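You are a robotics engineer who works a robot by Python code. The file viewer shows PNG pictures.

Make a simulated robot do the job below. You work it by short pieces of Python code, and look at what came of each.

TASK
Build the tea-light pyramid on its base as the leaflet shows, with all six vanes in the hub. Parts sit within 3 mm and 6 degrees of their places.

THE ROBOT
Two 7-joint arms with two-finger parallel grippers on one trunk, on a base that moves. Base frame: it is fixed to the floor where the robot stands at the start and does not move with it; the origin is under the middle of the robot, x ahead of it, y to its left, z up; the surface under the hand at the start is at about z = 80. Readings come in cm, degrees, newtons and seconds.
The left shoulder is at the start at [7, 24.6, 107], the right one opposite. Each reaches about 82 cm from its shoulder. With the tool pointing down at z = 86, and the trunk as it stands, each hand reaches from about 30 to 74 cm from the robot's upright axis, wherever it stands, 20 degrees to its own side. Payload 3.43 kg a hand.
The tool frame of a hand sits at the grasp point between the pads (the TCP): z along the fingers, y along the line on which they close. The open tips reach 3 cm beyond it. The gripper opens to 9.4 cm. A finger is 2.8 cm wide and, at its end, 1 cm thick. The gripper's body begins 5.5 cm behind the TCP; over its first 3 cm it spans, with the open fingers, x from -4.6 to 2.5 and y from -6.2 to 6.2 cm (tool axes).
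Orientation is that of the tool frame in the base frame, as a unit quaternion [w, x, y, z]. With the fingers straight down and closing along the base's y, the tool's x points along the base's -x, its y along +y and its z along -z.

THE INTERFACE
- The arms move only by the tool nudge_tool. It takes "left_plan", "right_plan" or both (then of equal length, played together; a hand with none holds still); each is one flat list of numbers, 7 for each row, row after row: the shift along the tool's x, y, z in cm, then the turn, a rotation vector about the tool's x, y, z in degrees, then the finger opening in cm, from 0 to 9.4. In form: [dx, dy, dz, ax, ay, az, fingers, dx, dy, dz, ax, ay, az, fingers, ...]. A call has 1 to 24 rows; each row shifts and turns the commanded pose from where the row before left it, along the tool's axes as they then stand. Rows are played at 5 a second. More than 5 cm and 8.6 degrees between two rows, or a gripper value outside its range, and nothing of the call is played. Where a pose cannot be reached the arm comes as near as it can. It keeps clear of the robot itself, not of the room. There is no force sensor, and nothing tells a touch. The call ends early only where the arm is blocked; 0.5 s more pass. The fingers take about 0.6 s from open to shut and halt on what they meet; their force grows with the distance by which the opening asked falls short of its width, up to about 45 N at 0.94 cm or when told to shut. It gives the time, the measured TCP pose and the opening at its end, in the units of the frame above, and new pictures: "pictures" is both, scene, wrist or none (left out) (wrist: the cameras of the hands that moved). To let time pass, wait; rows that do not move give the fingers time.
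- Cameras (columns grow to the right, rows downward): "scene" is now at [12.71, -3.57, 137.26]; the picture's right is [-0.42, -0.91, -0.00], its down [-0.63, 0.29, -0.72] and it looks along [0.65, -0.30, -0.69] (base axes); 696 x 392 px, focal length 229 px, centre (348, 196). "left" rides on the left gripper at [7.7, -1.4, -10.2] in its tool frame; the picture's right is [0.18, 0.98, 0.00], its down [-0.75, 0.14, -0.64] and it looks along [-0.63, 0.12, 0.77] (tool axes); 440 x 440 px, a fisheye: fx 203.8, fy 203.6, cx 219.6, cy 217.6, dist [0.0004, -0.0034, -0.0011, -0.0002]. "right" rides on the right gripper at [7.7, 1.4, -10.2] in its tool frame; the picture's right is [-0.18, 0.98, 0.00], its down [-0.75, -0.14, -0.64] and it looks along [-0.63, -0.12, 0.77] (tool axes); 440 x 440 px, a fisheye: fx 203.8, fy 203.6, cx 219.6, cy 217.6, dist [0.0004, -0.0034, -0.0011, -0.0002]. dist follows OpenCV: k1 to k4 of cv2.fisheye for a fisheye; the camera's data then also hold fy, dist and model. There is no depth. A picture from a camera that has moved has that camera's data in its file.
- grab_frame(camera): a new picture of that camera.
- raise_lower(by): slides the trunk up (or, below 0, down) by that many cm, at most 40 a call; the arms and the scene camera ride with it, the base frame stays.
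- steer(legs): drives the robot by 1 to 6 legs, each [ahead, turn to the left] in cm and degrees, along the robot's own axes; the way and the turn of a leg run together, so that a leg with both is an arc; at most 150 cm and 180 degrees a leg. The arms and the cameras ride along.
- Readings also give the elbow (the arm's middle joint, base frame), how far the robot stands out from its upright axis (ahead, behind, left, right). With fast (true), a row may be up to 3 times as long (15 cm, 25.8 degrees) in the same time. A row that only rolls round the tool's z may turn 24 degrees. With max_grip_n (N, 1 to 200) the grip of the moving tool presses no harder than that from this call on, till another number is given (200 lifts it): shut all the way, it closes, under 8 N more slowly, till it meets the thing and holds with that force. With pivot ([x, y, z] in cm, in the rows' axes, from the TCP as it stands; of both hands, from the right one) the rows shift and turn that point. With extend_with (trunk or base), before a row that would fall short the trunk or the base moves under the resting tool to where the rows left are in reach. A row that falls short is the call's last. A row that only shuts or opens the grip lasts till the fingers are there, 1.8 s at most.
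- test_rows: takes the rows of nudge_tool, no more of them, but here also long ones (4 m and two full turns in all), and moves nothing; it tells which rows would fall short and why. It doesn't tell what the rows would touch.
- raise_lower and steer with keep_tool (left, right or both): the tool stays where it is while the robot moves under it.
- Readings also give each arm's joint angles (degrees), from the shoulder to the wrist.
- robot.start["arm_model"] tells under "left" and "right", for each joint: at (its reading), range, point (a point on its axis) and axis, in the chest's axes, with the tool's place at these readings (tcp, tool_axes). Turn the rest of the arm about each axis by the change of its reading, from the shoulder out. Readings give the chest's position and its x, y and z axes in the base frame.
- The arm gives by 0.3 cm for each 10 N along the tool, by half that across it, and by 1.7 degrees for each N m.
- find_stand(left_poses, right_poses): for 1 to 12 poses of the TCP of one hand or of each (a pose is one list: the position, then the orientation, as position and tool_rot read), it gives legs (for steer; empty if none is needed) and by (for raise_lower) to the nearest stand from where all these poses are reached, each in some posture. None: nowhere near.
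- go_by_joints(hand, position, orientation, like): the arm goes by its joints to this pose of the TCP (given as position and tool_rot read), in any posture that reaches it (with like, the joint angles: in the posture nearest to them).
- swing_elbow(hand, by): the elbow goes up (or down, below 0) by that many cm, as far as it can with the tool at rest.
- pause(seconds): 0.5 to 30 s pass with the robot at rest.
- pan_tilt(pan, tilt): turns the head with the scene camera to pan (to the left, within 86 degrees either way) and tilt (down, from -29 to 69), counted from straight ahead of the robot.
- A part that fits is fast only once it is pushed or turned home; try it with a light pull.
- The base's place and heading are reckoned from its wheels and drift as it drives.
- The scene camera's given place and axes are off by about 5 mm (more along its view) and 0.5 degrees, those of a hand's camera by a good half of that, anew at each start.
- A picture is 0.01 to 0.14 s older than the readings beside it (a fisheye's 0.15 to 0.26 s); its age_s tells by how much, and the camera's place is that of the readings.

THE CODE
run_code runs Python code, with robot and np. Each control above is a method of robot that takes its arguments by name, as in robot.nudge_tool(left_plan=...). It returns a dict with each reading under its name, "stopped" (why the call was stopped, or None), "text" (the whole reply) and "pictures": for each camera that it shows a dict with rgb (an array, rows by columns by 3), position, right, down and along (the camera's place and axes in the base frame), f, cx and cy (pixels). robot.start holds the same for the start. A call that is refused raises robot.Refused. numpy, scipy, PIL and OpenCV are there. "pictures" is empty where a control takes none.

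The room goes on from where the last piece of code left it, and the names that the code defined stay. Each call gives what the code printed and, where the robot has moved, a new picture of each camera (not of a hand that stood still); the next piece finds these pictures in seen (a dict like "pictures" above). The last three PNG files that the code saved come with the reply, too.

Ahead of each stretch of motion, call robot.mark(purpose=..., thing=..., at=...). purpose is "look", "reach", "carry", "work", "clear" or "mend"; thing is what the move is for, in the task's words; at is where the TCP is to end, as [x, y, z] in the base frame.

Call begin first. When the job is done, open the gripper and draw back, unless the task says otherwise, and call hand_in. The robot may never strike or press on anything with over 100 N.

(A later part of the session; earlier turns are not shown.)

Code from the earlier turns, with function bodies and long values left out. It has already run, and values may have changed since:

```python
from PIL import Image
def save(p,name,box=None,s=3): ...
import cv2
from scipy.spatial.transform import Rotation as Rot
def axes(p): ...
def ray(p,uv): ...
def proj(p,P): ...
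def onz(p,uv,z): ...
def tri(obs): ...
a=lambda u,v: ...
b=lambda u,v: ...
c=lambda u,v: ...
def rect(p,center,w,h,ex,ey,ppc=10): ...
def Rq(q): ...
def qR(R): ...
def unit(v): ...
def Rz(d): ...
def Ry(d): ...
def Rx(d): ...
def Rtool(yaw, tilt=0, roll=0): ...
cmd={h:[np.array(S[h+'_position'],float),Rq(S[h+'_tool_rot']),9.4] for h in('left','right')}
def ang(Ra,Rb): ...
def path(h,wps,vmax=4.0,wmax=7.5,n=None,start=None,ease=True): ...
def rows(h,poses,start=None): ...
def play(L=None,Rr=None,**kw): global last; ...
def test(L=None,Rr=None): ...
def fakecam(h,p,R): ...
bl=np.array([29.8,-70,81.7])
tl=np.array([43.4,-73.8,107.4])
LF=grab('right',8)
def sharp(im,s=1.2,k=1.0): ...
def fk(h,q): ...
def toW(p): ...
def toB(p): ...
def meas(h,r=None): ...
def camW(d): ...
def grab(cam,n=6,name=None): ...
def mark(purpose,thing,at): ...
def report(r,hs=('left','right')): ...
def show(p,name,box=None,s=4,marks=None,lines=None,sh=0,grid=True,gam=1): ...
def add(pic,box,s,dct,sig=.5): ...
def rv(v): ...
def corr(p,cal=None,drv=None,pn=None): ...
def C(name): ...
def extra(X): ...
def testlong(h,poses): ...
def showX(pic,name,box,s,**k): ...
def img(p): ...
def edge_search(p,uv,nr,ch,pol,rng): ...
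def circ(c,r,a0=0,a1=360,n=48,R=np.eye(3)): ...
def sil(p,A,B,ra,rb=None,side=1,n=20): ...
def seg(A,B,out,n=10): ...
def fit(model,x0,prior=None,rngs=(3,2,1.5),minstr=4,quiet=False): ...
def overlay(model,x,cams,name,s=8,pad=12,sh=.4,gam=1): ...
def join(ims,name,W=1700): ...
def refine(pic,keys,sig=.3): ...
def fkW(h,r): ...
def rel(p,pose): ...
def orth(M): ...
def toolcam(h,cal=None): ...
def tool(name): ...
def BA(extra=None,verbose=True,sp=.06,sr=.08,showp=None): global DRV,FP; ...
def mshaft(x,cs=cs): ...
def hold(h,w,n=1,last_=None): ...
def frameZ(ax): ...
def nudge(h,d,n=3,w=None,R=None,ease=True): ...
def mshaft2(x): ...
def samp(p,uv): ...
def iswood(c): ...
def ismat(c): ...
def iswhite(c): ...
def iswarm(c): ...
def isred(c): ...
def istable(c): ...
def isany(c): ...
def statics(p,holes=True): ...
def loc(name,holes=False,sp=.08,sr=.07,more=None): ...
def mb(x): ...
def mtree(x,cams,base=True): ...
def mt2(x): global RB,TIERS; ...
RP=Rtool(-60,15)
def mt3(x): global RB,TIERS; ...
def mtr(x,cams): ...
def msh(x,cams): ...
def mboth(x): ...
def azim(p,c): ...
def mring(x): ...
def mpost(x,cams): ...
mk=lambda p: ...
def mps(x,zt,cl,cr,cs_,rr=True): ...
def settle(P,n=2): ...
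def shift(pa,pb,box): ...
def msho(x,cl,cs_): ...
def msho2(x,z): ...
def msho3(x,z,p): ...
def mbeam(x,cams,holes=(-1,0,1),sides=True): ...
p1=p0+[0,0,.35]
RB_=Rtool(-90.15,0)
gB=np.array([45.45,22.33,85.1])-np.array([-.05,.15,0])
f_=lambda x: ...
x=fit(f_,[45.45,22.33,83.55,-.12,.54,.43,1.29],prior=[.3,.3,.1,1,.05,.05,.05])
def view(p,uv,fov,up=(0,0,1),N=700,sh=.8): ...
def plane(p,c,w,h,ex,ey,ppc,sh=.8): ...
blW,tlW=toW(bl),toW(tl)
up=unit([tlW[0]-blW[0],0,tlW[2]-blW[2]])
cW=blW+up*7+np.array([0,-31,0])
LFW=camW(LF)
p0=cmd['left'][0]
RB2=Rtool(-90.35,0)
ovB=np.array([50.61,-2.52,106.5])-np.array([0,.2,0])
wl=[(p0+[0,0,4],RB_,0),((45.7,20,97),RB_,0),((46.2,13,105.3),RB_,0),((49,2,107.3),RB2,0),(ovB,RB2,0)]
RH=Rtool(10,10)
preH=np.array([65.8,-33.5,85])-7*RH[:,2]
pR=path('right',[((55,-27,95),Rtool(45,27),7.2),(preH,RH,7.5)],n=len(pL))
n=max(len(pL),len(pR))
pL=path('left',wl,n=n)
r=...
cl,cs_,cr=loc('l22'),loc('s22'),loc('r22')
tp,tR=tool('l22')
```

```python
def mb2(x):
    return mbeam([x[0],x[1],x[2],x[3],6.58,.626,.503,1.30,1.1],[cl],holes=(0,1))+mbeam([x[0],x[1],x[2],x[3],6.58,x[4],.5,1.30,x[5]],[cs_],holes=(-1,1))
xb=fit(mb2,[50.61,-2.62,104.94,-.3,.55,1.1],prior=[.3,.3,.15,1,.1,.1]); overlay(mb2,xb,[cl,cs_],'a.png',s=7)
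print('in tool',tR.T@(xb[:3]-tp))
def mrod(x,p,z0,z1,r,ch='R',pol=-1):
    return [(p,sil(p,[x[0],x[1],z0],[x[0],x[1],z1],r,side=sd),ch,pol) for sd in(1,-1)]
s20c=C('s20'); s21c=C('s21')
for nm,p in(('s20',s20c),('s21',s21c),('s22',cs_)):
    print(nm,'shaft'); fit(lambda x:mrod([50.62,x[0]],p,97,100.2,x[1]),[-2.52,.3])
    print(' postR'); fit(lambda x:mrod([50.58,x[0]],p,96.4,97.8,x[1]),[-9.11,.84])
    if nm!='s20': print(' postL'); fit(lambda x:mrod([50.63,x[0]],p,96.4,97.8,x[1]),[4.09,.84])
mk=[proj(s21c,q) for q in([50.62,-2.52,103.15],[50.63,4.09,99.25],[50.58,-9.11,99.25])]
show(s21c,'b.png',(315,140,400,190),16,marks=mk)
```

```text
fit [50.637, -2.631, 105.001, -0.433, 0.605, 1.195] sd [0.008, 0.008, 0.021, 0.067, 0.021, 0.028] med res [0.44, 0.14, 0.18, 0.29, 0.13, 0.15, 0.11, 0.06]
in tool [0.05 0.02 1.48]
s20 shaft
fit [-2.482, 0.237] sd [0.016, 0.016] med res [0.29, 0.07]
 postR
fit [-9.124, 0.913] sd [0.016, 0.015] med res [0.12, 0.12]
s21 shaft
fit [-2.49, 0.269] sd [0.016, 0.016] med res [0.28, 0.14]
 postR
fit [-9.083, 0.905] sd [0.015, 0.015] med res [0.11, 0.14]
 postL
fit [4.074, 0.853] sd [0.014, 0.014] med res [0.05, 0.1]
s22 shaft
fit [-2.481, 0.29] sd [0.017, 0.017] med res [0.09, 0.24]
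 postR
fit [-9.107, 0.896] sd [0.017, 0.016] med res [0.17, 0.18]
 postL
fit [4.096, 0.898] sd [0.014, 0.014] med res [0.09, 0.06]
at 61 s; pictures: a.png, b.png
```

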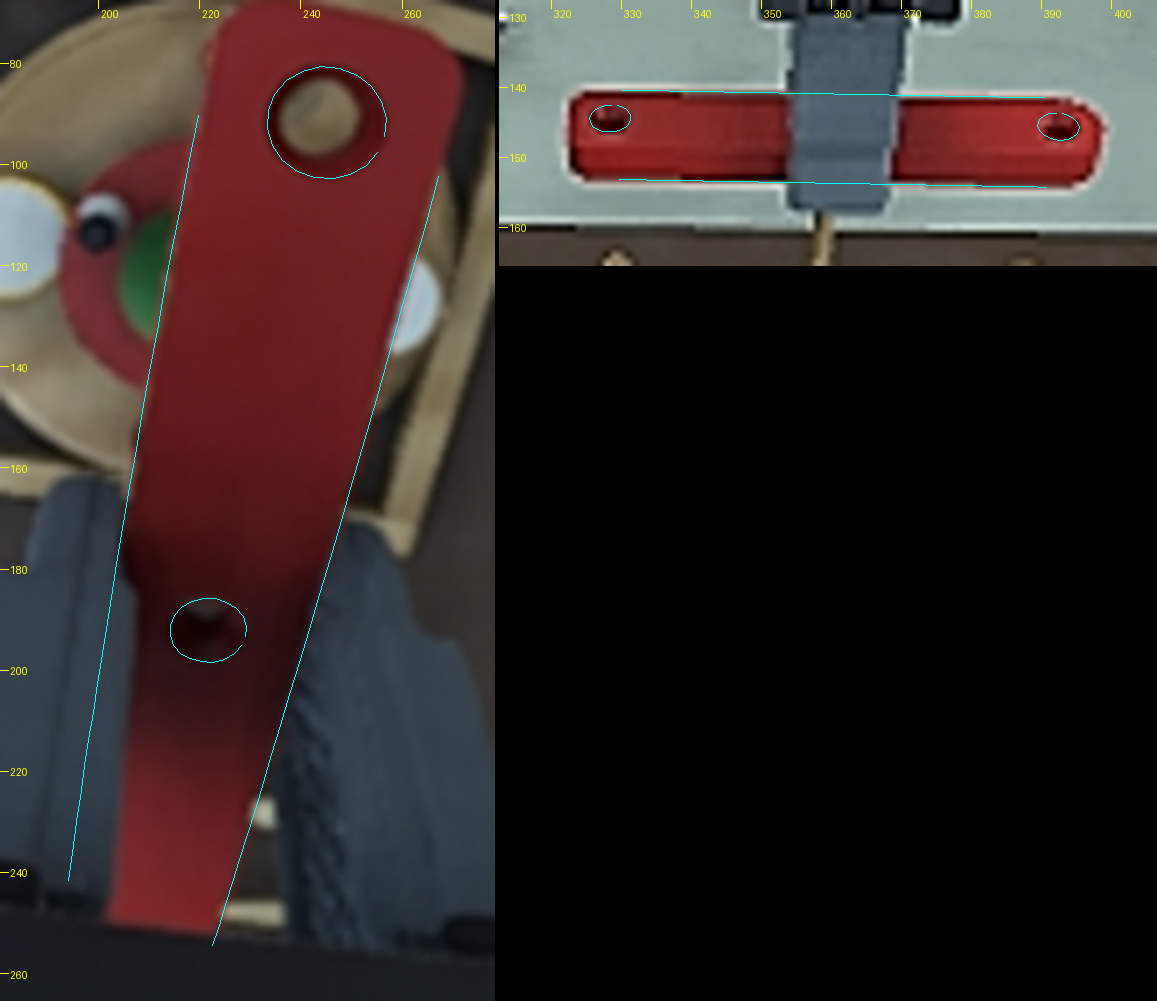

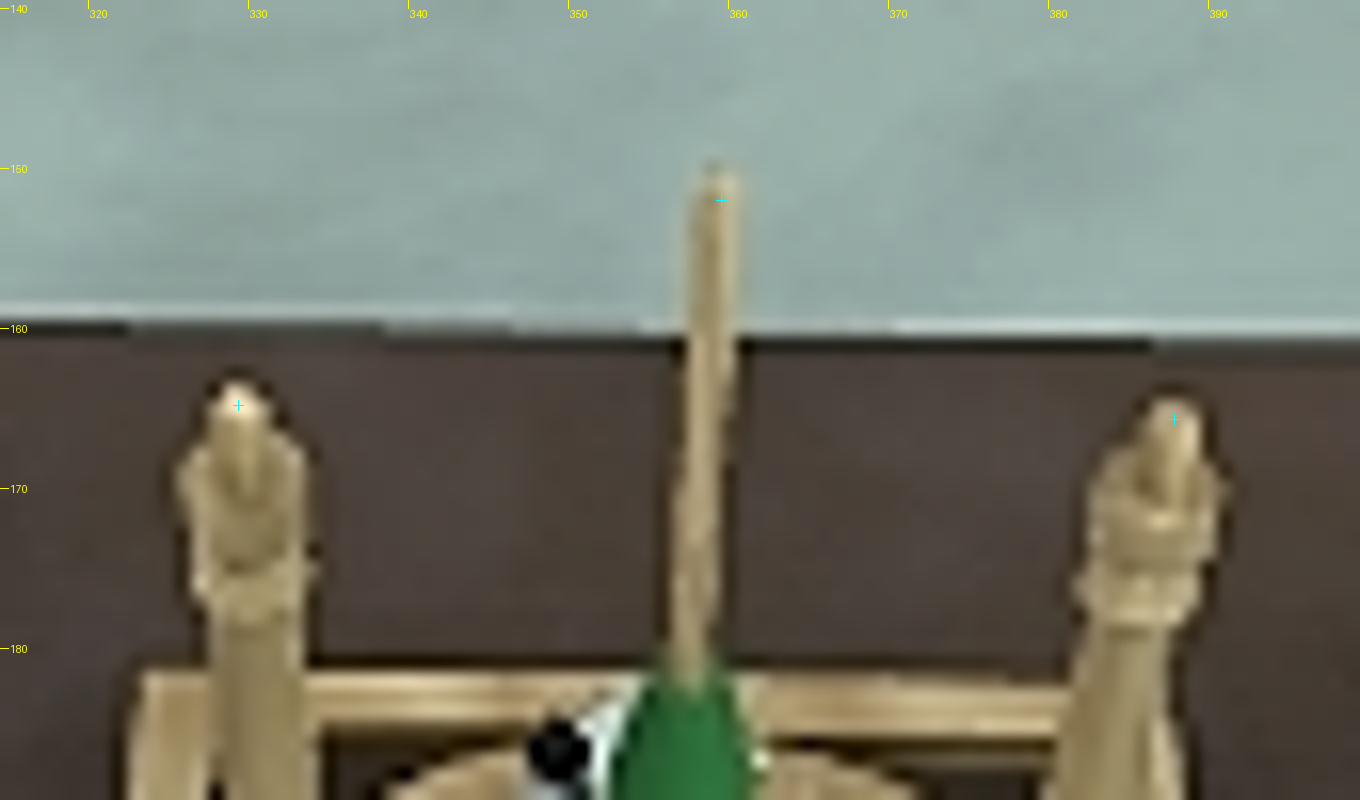

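```python
p0=cmd['left'][0]; d=np.array([-.02,.13,0]); RB3=Rtool(-90.2,0)
pL=[[p0+d-[0,0,z],RB3,0] for z in(.1,.35,.8,1.5,2.6,3.7,4.25)]
mark('work','beam onto shaft and posts',p0-[0,0,5.9])
r=play(settle(pL))
l23=grab('left',8,'l23'); s23=grab('scene',8,'s23'); cl,cs_=loc('l23'),loc('s23'); tp,tR=tool('l23'); print(tp-cmd['left'][0])
def mb2(x):
    return mbeam([x[0],x[1],x[2],x[3],6.58,.626,.503,1.30,1.1],[cl],holes=(1,))+mbeam([x[0],x[1],x[2],x[3],6.58,x[4],.5,1.30,x[5]],[cs_],holes=(-1,1))
xb=fit(mb2,[50.61,-2.5,100.75,-.25,.6,1.19],prior=[.3,.3,.15,1,.1,.1])
join([show(cl,None,(190,50,290,240),5.5,sh=.5,gam=.8,marks=[proj(cl,[50.63,4.09,99.25])]),show(cs_,None,(305,130,415,215),10)],'a.png',W=1800)
```

```text
left pos [ 50.59  -2.47 102.47] err [0.   0.12 0.22] rot err [-0.07 -0.09 -0.18] w 2.52 q [137.5, -2.1, 50.0, 74.5, -4.4, -90.5, -13.8] elb [ 27.75  21.9  127.04]
t 62.4 stopped None chest [  0.31   0.06 107.11]
loc l23 [ 0.1   0.04 -0.04  0.03  0.03  0.06] [(34, -0.11), (21, 0.29), (24, -0.08), (6, 0.1), (24, -0.18), (24, 0.12), (10, -0.46), (18, -0.45)]
loc s23 [ 0.07  0.06 -0.05 -0.03  0.02  0.02] [(35, 0.11), (5, 0.09), (24, 0.13), (16, -0.07), (24, 0.04), (25, -0.04), (17, -0.25), (30, -0.19)]
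[-0.02  0.17  0.04]
fit [50.625, -2.372, 100.664, -0.359, 0.541, 1.176] sd [0.009, 0.009, 0.026, 0.072, 0.029, 0.039] med res [0.32, 0.13, 0.35, 0.7, 0.25, 0.09, 0.16]
at 62 s; pictures: scene, left, a.png
```

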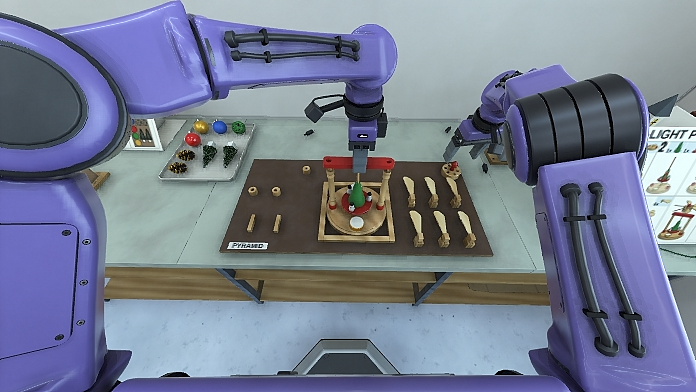

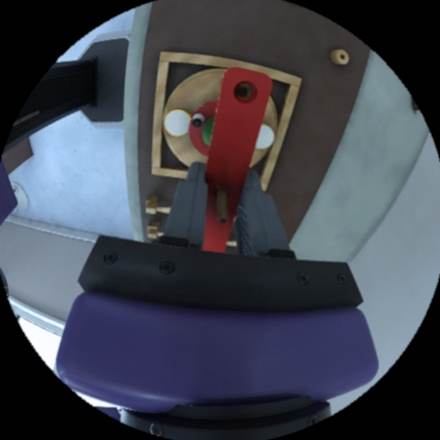

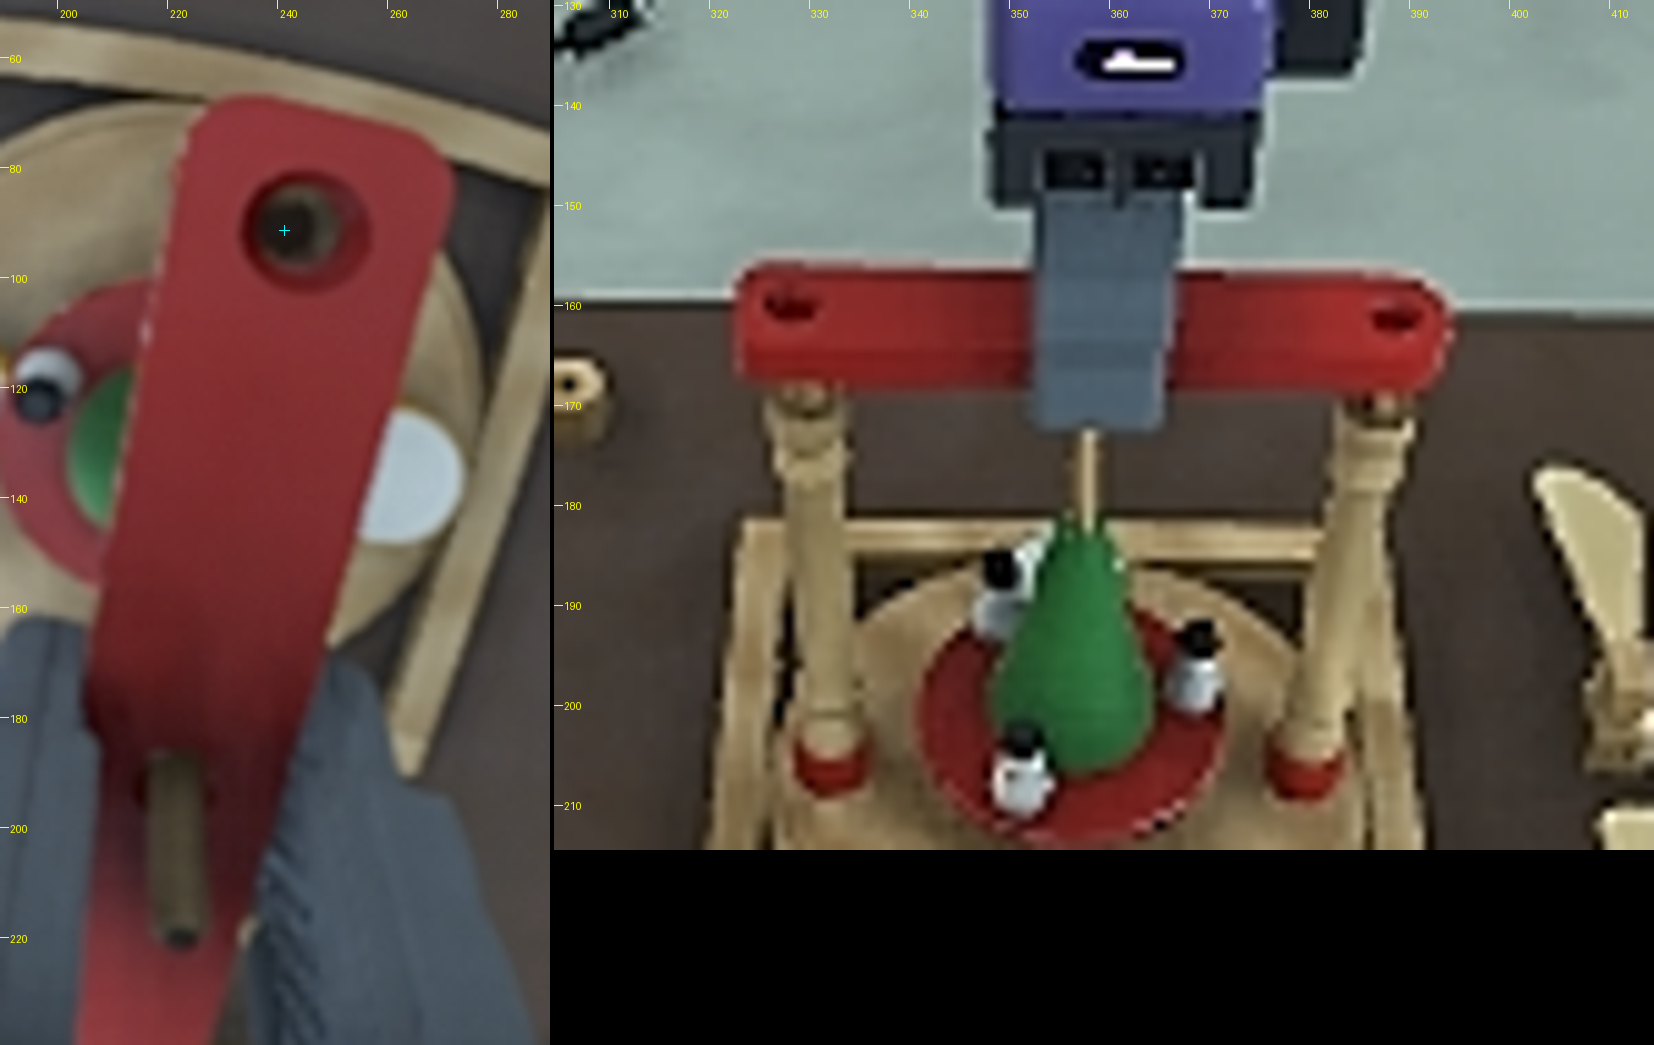

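```python
p0=cmd['left'][0]; d=np.array([-.03,-.11,0])
pL=[[p0+d-[0,0,z],RB3,0] for z in(.1,.4,.9,1.45,1.9)]
r=play(settle(pL))
l24=grab('left',8,'l24'); s24=grab('scene',8,'s24'); cl,cs_=loc('l24'),loc('s24'); tp,tR=tool('l24'); print(tp-cmd['left'][0])
xb=fit(mb2,[50.61,-2.5,99.15,-.25,.6,1.19],prior=[.3,.3,.2,1,.1,.1])
join([show(cl,None,(190,50,290,240),5.5,sh=.5,gam=.8),show(cs_,None,(305,130,415,215),10)],'a.png',W=1800)
cr=C('r22'); show(cr,'b.png',(175,105,265,190),12,sh=.5)
```

```text
left pos [ 50.5   -2.73 100.72] err [-0.06 -0.03  0.37] rot err [ 0.03 -0.16 -0.18] w 2.52 q [136.5, -2.6, 49.3, 75.7, -6.0, -87.7, -14.4] elb [ 28.38  21.6  126.73]
t 64.0 stopped None chest [  0.27   0.07 107.12]
loc l24 [ 0.03 -0.03  0.02 -0.   -0.01 -0.04] [(32, -0.11), (24, 0.31), (23, -0.12), (5, -0.0), (24, -0.17), (24, 0.08), (10, -0.56), (17, -0.36)]
loc s24 [ 0.07  0.07 -0.05 -0.03  0.02  0.02] [(34, 0.08), (4, 0.0), (24, 0.13), (17, -0.07), (24, 0.07), (25, -0.04), (17, -0.23), (30, -0.2)]
[0.01 0.05 0.22]
fit [50.603, -2.599, 99.065, -0.409, 0.645, 1.257] sd [0.009, 0.006, 0.023, 0.073, 0.018, 0.033] med res [0.1, 0.19, 0.26, 0.12, 0.11, 0.09, 0.1]
at 64 s; pictures: scene, left, a.png, b.png
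```

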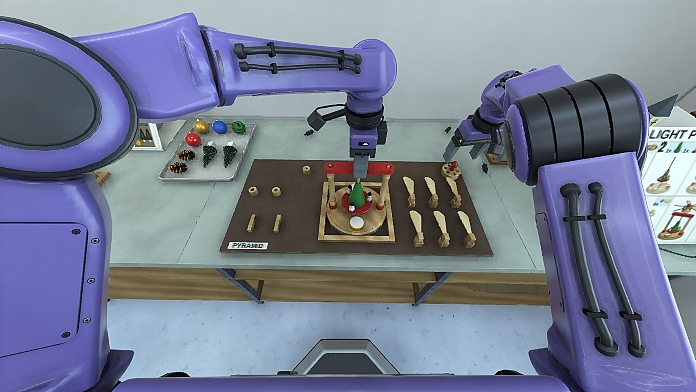

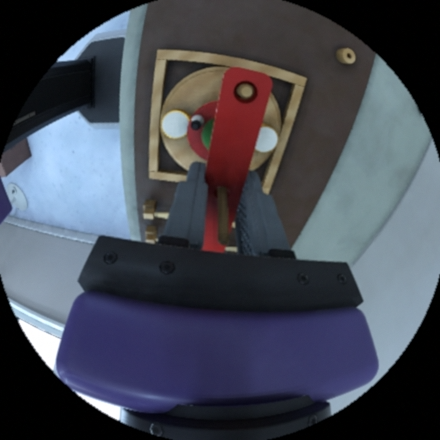

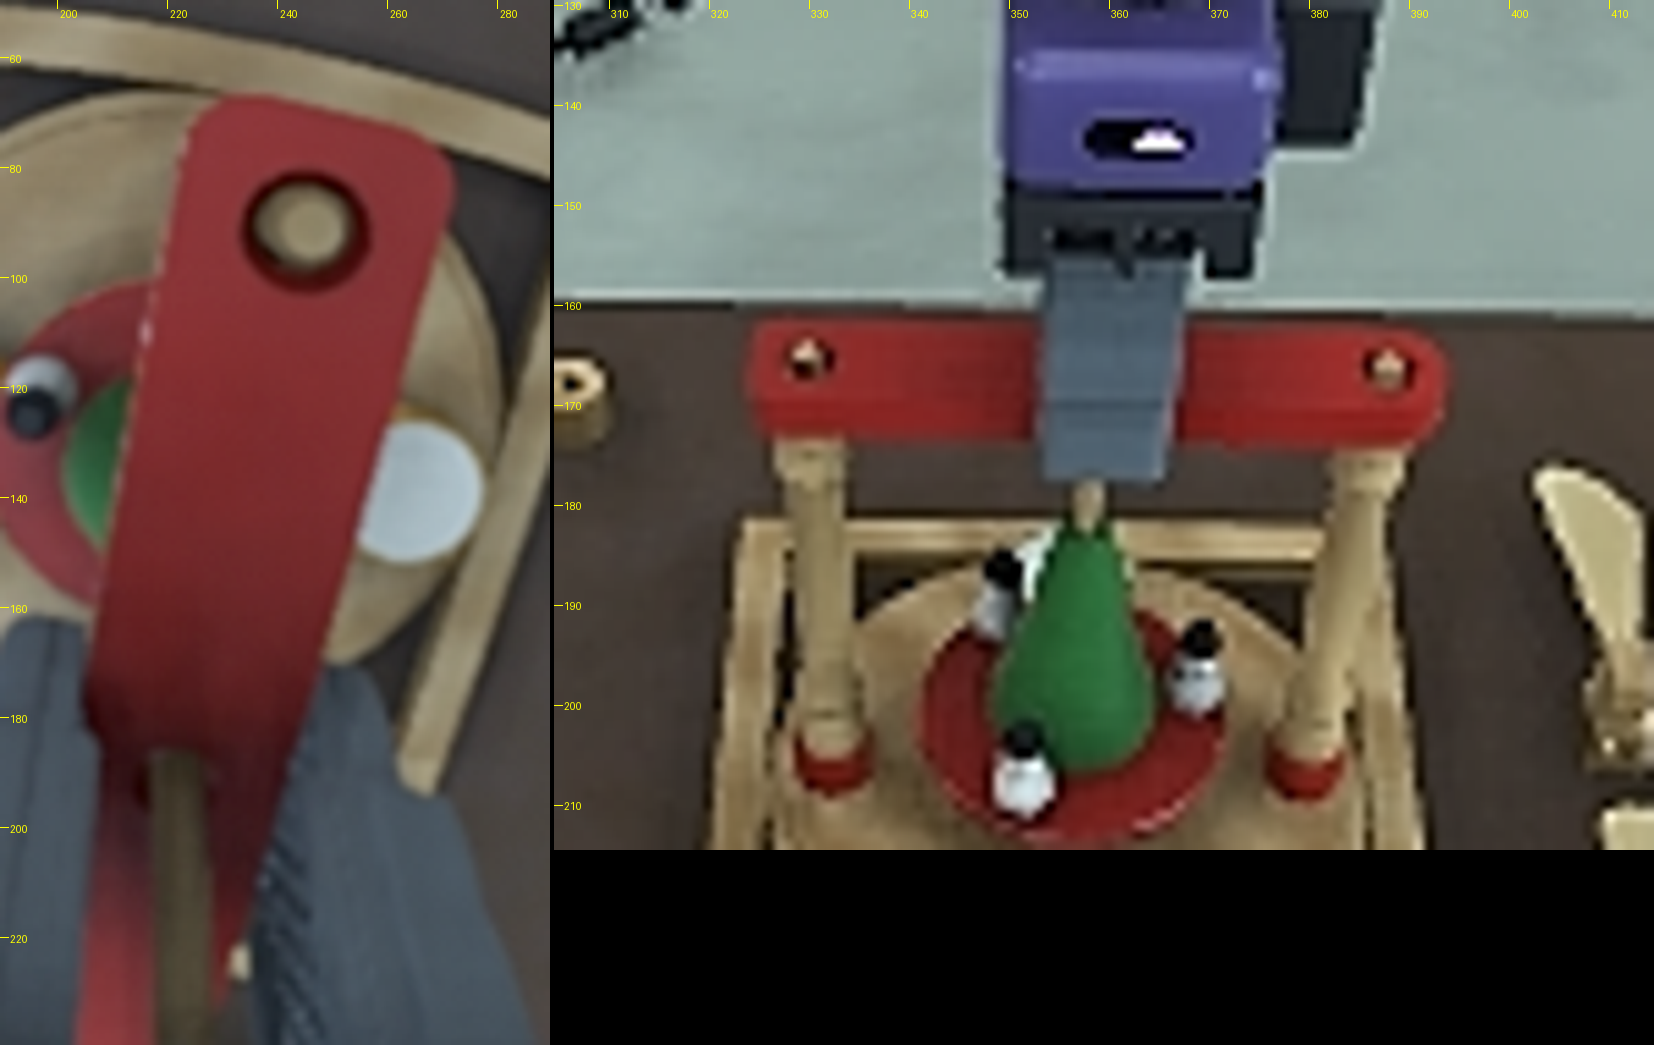

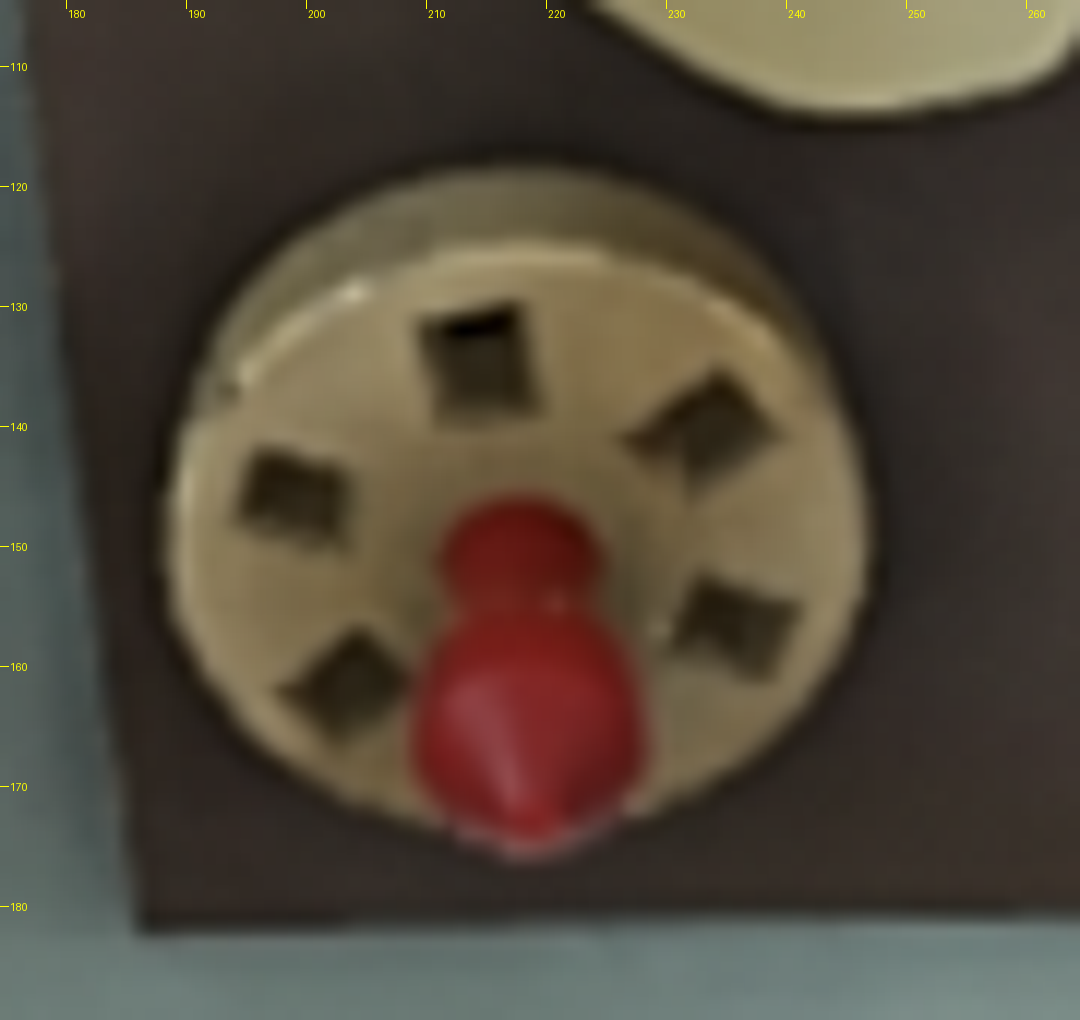

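```python
def square(c,R,a,b,n=5,f=.65):
    c=np.array(c); P=[];T=[];O=[]
    for (ox,oy) in((1,0),(0,1),(-1,0),(0,-1)):
        o=np.array([ox,oy,0.]); t=np.array([-oy,ox,0.]); ho=a if ox else b; ht=b if ox else a
        p_,t_,o_=seg(c+R@(o*ho-t*ht*f),c+R@(o*ho+t*ht*f),R@o,n); P.append(p_);T.append(t_);O.append(o_)
    return np.vstack(P),np.vstack(T),np.vstack(O)
HB=dict(R=2.55,rh=1.72,a=.38,th=1.5)
def mhub(x,cams,geo=None,holes=range(6),rim=True,Rt=np.eye(3)):
    g=dict(HB); g.update(geo or {}); c=np.array(x[:3]); out=[]
    for p in cams:
        a=azim(p,c)
        for k in holes:
            R=Rt@Rz(x[3]+60*k); dd=(x[3]+60*k-a)%360
            if abs(dd-180)<28: continue
            out.append((p,square(c+R@[g['rh'],0,0],R,g['a'],g['a']),'R',1))
        if rim:
            out.append((p,circ(c,g['R'],a+85,a+150,14,R=Rt),'wood',-1)); out.append((p,circ(c,g['R'],a-150,a-85,14,R=Rt),'wood',-1))
            out.append((p,circ(c-Rt@[0,0,g['th']],g['R'],a-70,a+70,24,R=Rt),'wood',-1))
    return out
c0=onz(cr,(217.7,151),82.6); h0=onz(cr,(214.5,134.5),82.6); print(c0,np.linalg.norm(h0-c0),np.degrees(np.arctan2(*(h0-c0)[[1,0]])))
cams=[cr,C('r2'),C('l1')]
f_=lambda x:mhub(x,cams,dict(R=x[4],rh=x[5],a=x[6],th=x[7]))
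xh=fit(f_,[c0[0],c0[1],82.6,np.degrees(np.arctan2(*(h0-c0)[[1,0]])),2.55,1.72,.38,1.5],prior=[.3,.3,.3,5,.2,.2,.1,.3]); overlay(f_,xh,cams,'a.png',s=10)
```

```text
[ 65.97 -33.53  82.6 ] 1.9207118680285589 -171.39886332089455
fit [65.694, -33.53, 83.183, -170.799, 2.832, 1.926, 0.419, 1.682] sd [0.016, 0.006, 0.021, 0.181, 0.009, 0.009, 0.005, 0.031] med res [0.22, 0.15, 0.21, 0.25, 0.27, 0.21, 0.16, 0.23, 0.18, 0.36, 0.24, 0.26, 0.22, 0.48, 0.7, 0.18, 0.32, 0.48, 0.18, 0.18, 0.23, 0.34, 0.94, 0.21]
at 64 s; pictures: a.png
```

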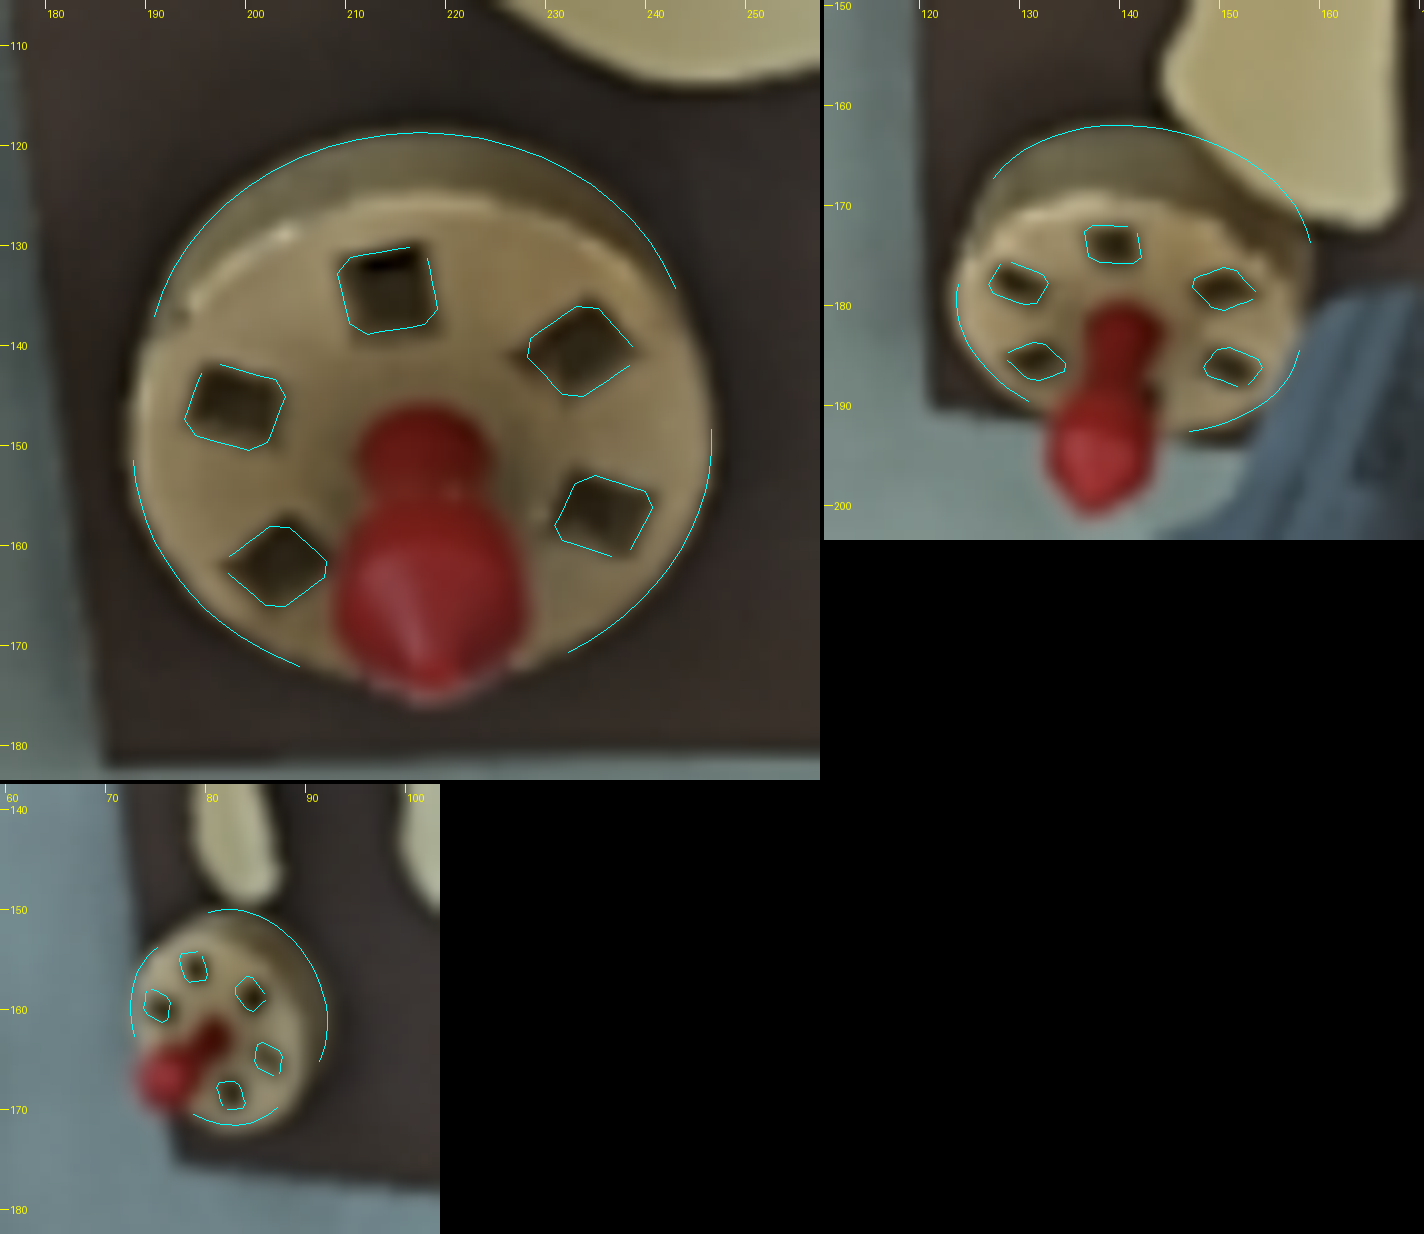

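```python
HB=dict(R=2.83,rh=1.926,a=.42,th=1.7)
join([show(C('r15'),None,(185,20,325,110),9,sh=.5,gam=.85),show(C('r15'),None,(75,20,185,150),7,sh=.5,gam=.85),show(C('r22'),None,(205,0,350,125),6,sh=.5,gam=.85)],'a.png',W=1700)
join([show(C('r2'),None,(205,15,335,130),9,sh=.5,gam=.85),show(C('l14'),None,(85,85,215,200),6,sh=.5,gam=.85)],'b.png',W=2000)
```

```text
at 64 s; pictures: a.png, b.png
```

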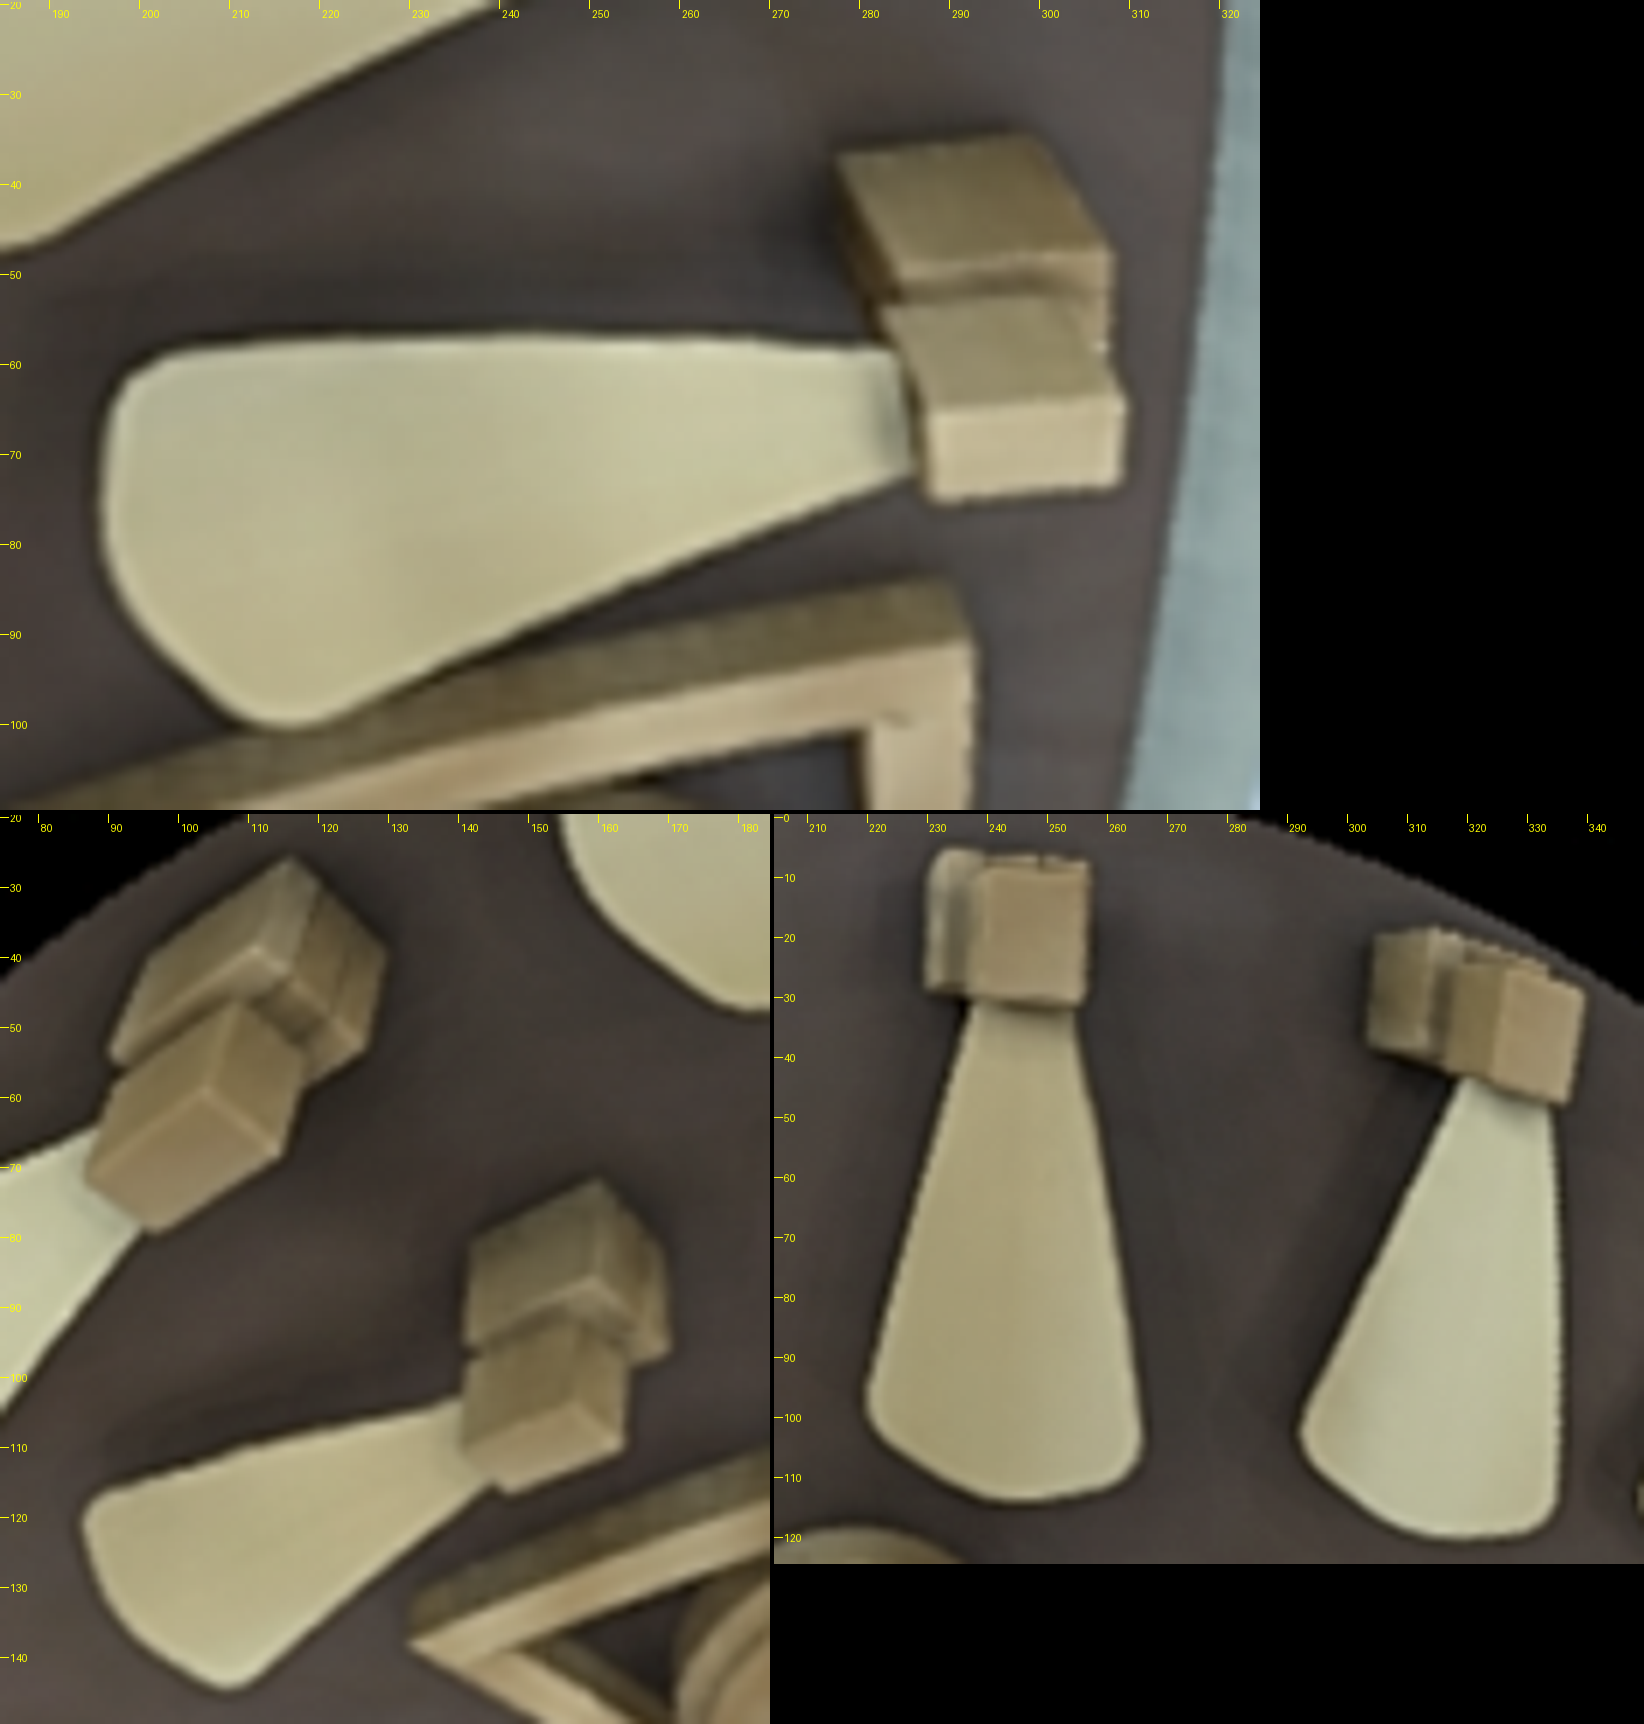

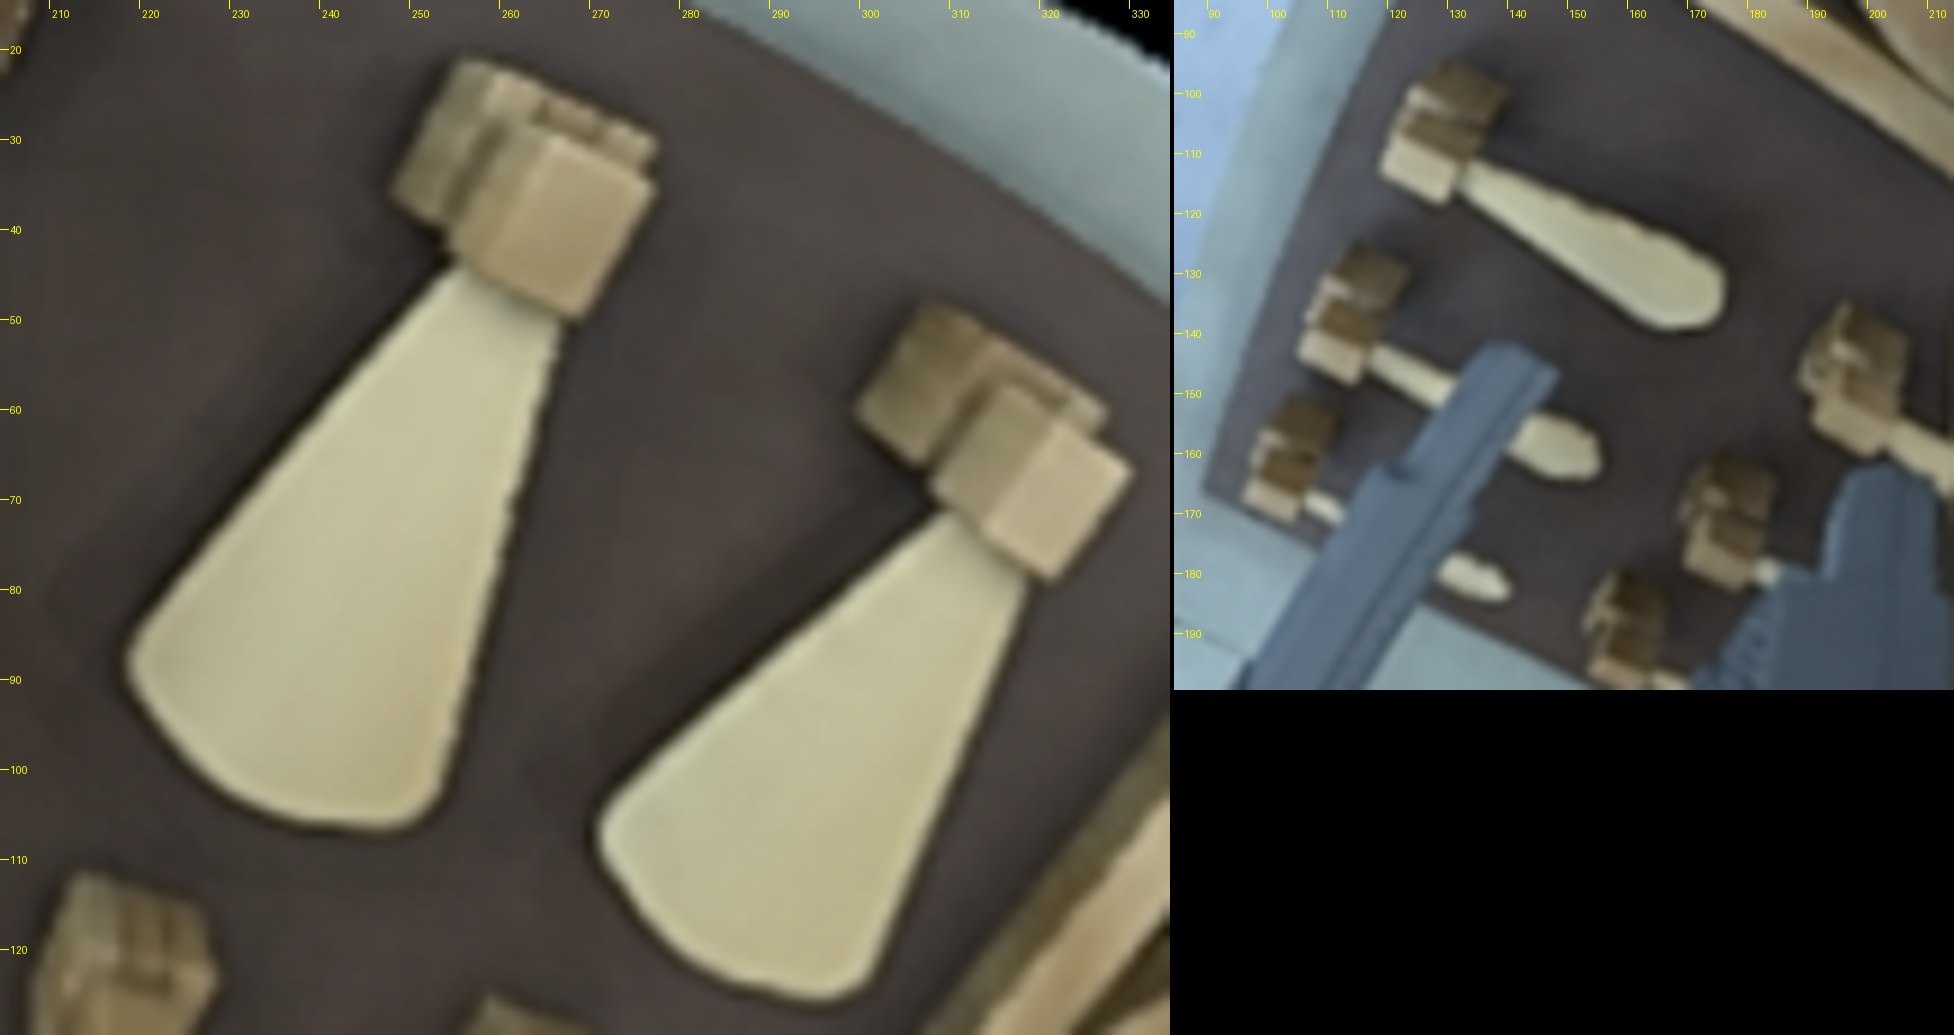

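```python
A_=lambda x,y:(185+x/9-.5,20+y/9-.5); B_=lambda x,y:(205+x/9-.5,15+y/9-.5); L_=lambda x,y:(85+x/6-.5,85+y/6-.5)
ca,cb,cc_=C('r15'),C('r2'),C('l14')
for k,o in dict(top_root_R=[(ca,A_(1127,397)),(cb,B_(1052,413)),(cc_,L_(206,170))],top_root_L=[(ca,A_(1120,482)),(cb,B_(1134,470)),(cc_,L_(223,130))],
  top_bl_R=[(ca,A_(927,410)),(cb,B_(980,530)),(cc_,L_(268,205))],top_bl_L=[(ca,A_(932,502)),(cb,B_(1050,582)),(cc_,L_(285,168))],
  bot_root_R=[(ca,A_(1073,293)),(cb,B_(1000,378))],bot_bl_R=[(ca,A_(880,308)),(cb,B_(928,483))],
  hold_top_root_R=[(ca,A_(1112,245)),(cb,B_(985,335))],hold_bot_root_R=[(ca,A_(1035,130)),(cb,B_(930,298))],hold_bot_bl_R=[(ca,A_(835,152)),(cb,B_(853,408))],
  blade_root_R=[(ca,A_(893,350)),(cb,B_(950,510))],blade_root_L=[(ca,A_(915,470)),(cb,B_(1030,590))],
  blade_tip_R=[(ca,A_(140,365)),(cb,B_(598,830))],blade_tip_L=[(ca,A_(275,728)),(cb,B_(860,985))]).items():
    print(k,*tri(o))
print(ca['position'],cb['position'])
```

```text
top_root_R [ 40.07 -19.03  84.74] [array([-0. , -1.2]), array([0.7, 0.9]), array([-0.2,  0.1])]
top_root_L [ 40.05 -17.8   84.75] [array([ 0.2, -0.4]), array([0.2, 0.3]), array([0., 0.])]
top_bl_R [ 41.82 -19.04  84.72] [array([ 0.1, -0.3]), array([-0.1,  0.4]), array([-0.2, -0.1])]
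top_bl_L [ 41.83 -17.88  84.77] [array([-0. , -0.3]), array([ 0.4, -0. ]), array([0.2, 0.2])]
bot_root_R [ 40.06 -19.16  83.51] [array([ 0.4, -0.7]), array([0.3, 0.6])]
bot_bl_R [ 41.76 -19.08  83.32] [array([ 0.4, -0.6]), array([0.2, 0.5])]
hold_top_root_R [ 39.67 -19.57  83.38] [array([ 0.2, -0.4]), array([0.2, 0.4])]
hold_bot_root_R [ 39.59 -19.34  81.26] [array([ 0.1, -0.1]), array([0.1, 0.1])]
hold_bot_bl_R [ 41.53 -19.41  81.29] [array([ 0.2, -0.4]), array([0.2, 0.3])]
blade_root_R [ 41.85 -18.99  83.87] [array([ 0.1, -0.2]), array([0.1, 0.2])]
blade_root_L [ 42.02 -18.15  84.73] [array([-0.6,  1.1]), array([-0.3, -0.9])]
blade_tip_R [ 47.96 -20.43  83.33] [array([-0.3,  0.4]), array([-0. , -0.3])]
blade_tip_L [ 48.2  -16.41  84.48] [array([ 0.5, -0.6]), array([-0.1,  0.6])]
[ 45.08 -30.73  96.09] [ 39.95 -31.19 104.16]
at 64 s; pictures: none, as the robot has not moved
```

```python
def tl(h,poses):
    r=robot.test_rows(**{h+'_plan':rows(h,[[np.array(p,float),R,5] for p,R in poses])}); return r['text'].replace('\n',' | ')[:330]
def vanepose(peg,phi,th,ztop,rc=None,d=None):
    "TCP for a vane whose peg axis is at peg (x,y), pointing phi, block top at ztop"
    R=Rtool(phi,-th); e=np.array([np.cos(np.radians(phi)),np.sin(np.radians(phi)),0])
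    corner=np.array([peg[0],peg[1],ztop-d])+e*(rc-1.926)
    return corner-R@np.array([-1.35,0,3]),R
for th in(30,40):
    for peg in((40.6,-18.4),(40.6,-32),(52.6,-18.4),(52.6,-32)):
        p,R=vanepose(peg,0,th,84.75,3.2,.9); print(th,peg,p,tl('right',[(p+[0,0,10],R),(p,R)]))
    p0_,R0_=vanepose((46,-25),0,th,100,3.2,.9)
    for phi in(-150,-90,-30,30,90,150):
        e=np.array([np.cos(np.radians(phi)),np.sin(np.radians(phi))])
        p,R=vanepose(np.array([50.6,-2.5])+1.926*e,phi,th,106,3.2,.9)
        print(th,phi,tl('right',[(p0_,R0_),((p0_+p)/2+[0,0,6],Rtool(phi/2,-th)),(p+[0,0,3],R),(p,R)]))
```

```text
30 (40.6, -18.4) [ 42.2  -18.4   87.12] every row is in reach
30 (40.6, -32) [ 42.2  -32.    87.12] every row is in reach
30 (52.6, -18.4) [ 54.2  -18.4   87.12] every row is in reach
30 (52.6, -32) [ 54.2  -32.    87.12] every row is in reach
30 -150 right hand would fall short: row 3, 4 (row 3: joint 1, 7 at its end (1 is at the shoulder); short by 3.4 cm and 25.0 degrees; the last pose is in reach with the trunk moved by 15.0 cm; with extend_with the robot looks for a place from which the rows are in reach)
30 -90 right hand would fall short: row 3, 4 (row 3: the arm would meet the robot's body; short by 2.5 cm and 11.0 degrees; the last pose is in reach with the trunk moved by 15.0 cm; with extend_with the robot looks for a place from which the rows are in reach)
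30 -30 right hand would fall short: row 3, 4 (row 3: the arm would meet the other arm; short by 3.2 cm and 5.0 degrees; the last pose is in reach with the trunk moved by 15.0 cm; with extend_with the robot looks for a place from which the rows are in reach)
30 30 right hand would fall short: row 3, 4 (row 3: the arm would meet the robot's body; short by 12.2 cm and 15.0 degrees; no clear posture reaches the last pose from here; it does with the base 20.0 cm ahead and 0.0 to the left and the trunk moved by 15.0; with extend_with the robot looks for a place from which the rows are in reach
30 90 right hand would fall short: row 2, 3, 4 (row 2: the arm would meet the robot's body; short by 3.4 cm and 9.0 degrees; no clear posture reaches the last pose from here; it does with the base 10.0 cm ahead and 0.0 to the left and the trunk moved by 15.0; with extend_with the robot looks for a place from which the rows are in reac
30 150 right hand would fall short: row 2, 3, 4 (row 2: the arm would meet the other arm; short by 4.5 cm and 23.0 degrees; the last pose is in reach with the trunk moved by 15.0 cm; with extend_with the robot looks for a place from which the rows are in reach)
40 (40.6, -18.4) [ 42.77 -18.4   87.02] every row is in reach
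40 (40.6, -32) [ 42.77 -32.    87.02] every row is in reach
40 (52.6, -18.4) [ 54.77 -18.4   87.02] every row is in reach
40 (52.6, -32) [ 54.77 -32.    87.02] every row is in reach
40 -150 right hand would fall short: row 3, 4 (row 3: joint 1, 7 at its end (1 is at the shoulder); short by 3.2 cm and 24.0 degrees; the last pose is in reach with the trunk moved by -5.0 cm; with extend_with the robot looks for a place from which the rows are in reach)
40 -90 right hand would fall short: row 4 (row 4: the arm would meet the robot's body; short by 1.6 cm and 0.0 degrees; the last pose is in reach with the trunk moved by -5.0 cm; with extend_with the robot looks for a place from which the rows are in reach)
40 -30 right hand would fall short: row 2, 3, 4 (row 2: joint 6 at its end (1 is at the shoulder); short by 2.6 cm and 3.0 degrees; the last pose is in reach with the trunk moved by 10.0 cm; with extend_with the robot looks for a place from which the rows are in reach)
40 30 right hand would fall short: row 2, 3, 4 (row 2: joint 6 at its end (1 is at the shoulder); short by 6.2 cm and 6.0 degrees; no clear posture reaches the last pose from here; it does with the base 30.0 cm ahead and 0.0 to the left and the trunk moved by 15.0; with extend_with the robot looks for a place from which the rows are i
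40 90 right hand would fall short: row 2, 3, 4 (row 2: the arm would meet the robot's body; short by 3.6 cm and 10.0 degrees; no clear posture reaches the last pose from here; it does with the base 10.0 cm ahead and 0.0 to the left and the trunk moved by 15.0; with extend_with the robot looks for a place from which the rows are in rea
40 150 right hand would fall short: row 2, 3, 4 (row 2: the arm would meet the robot's body; short by 6.5 cm and 32.0 degrees; the last pose is in reach with the trunk moved by 10.0 cm; with extend_with the robot looks for a place from which the rows are in reach)
at 64 s; pictures: scene
```

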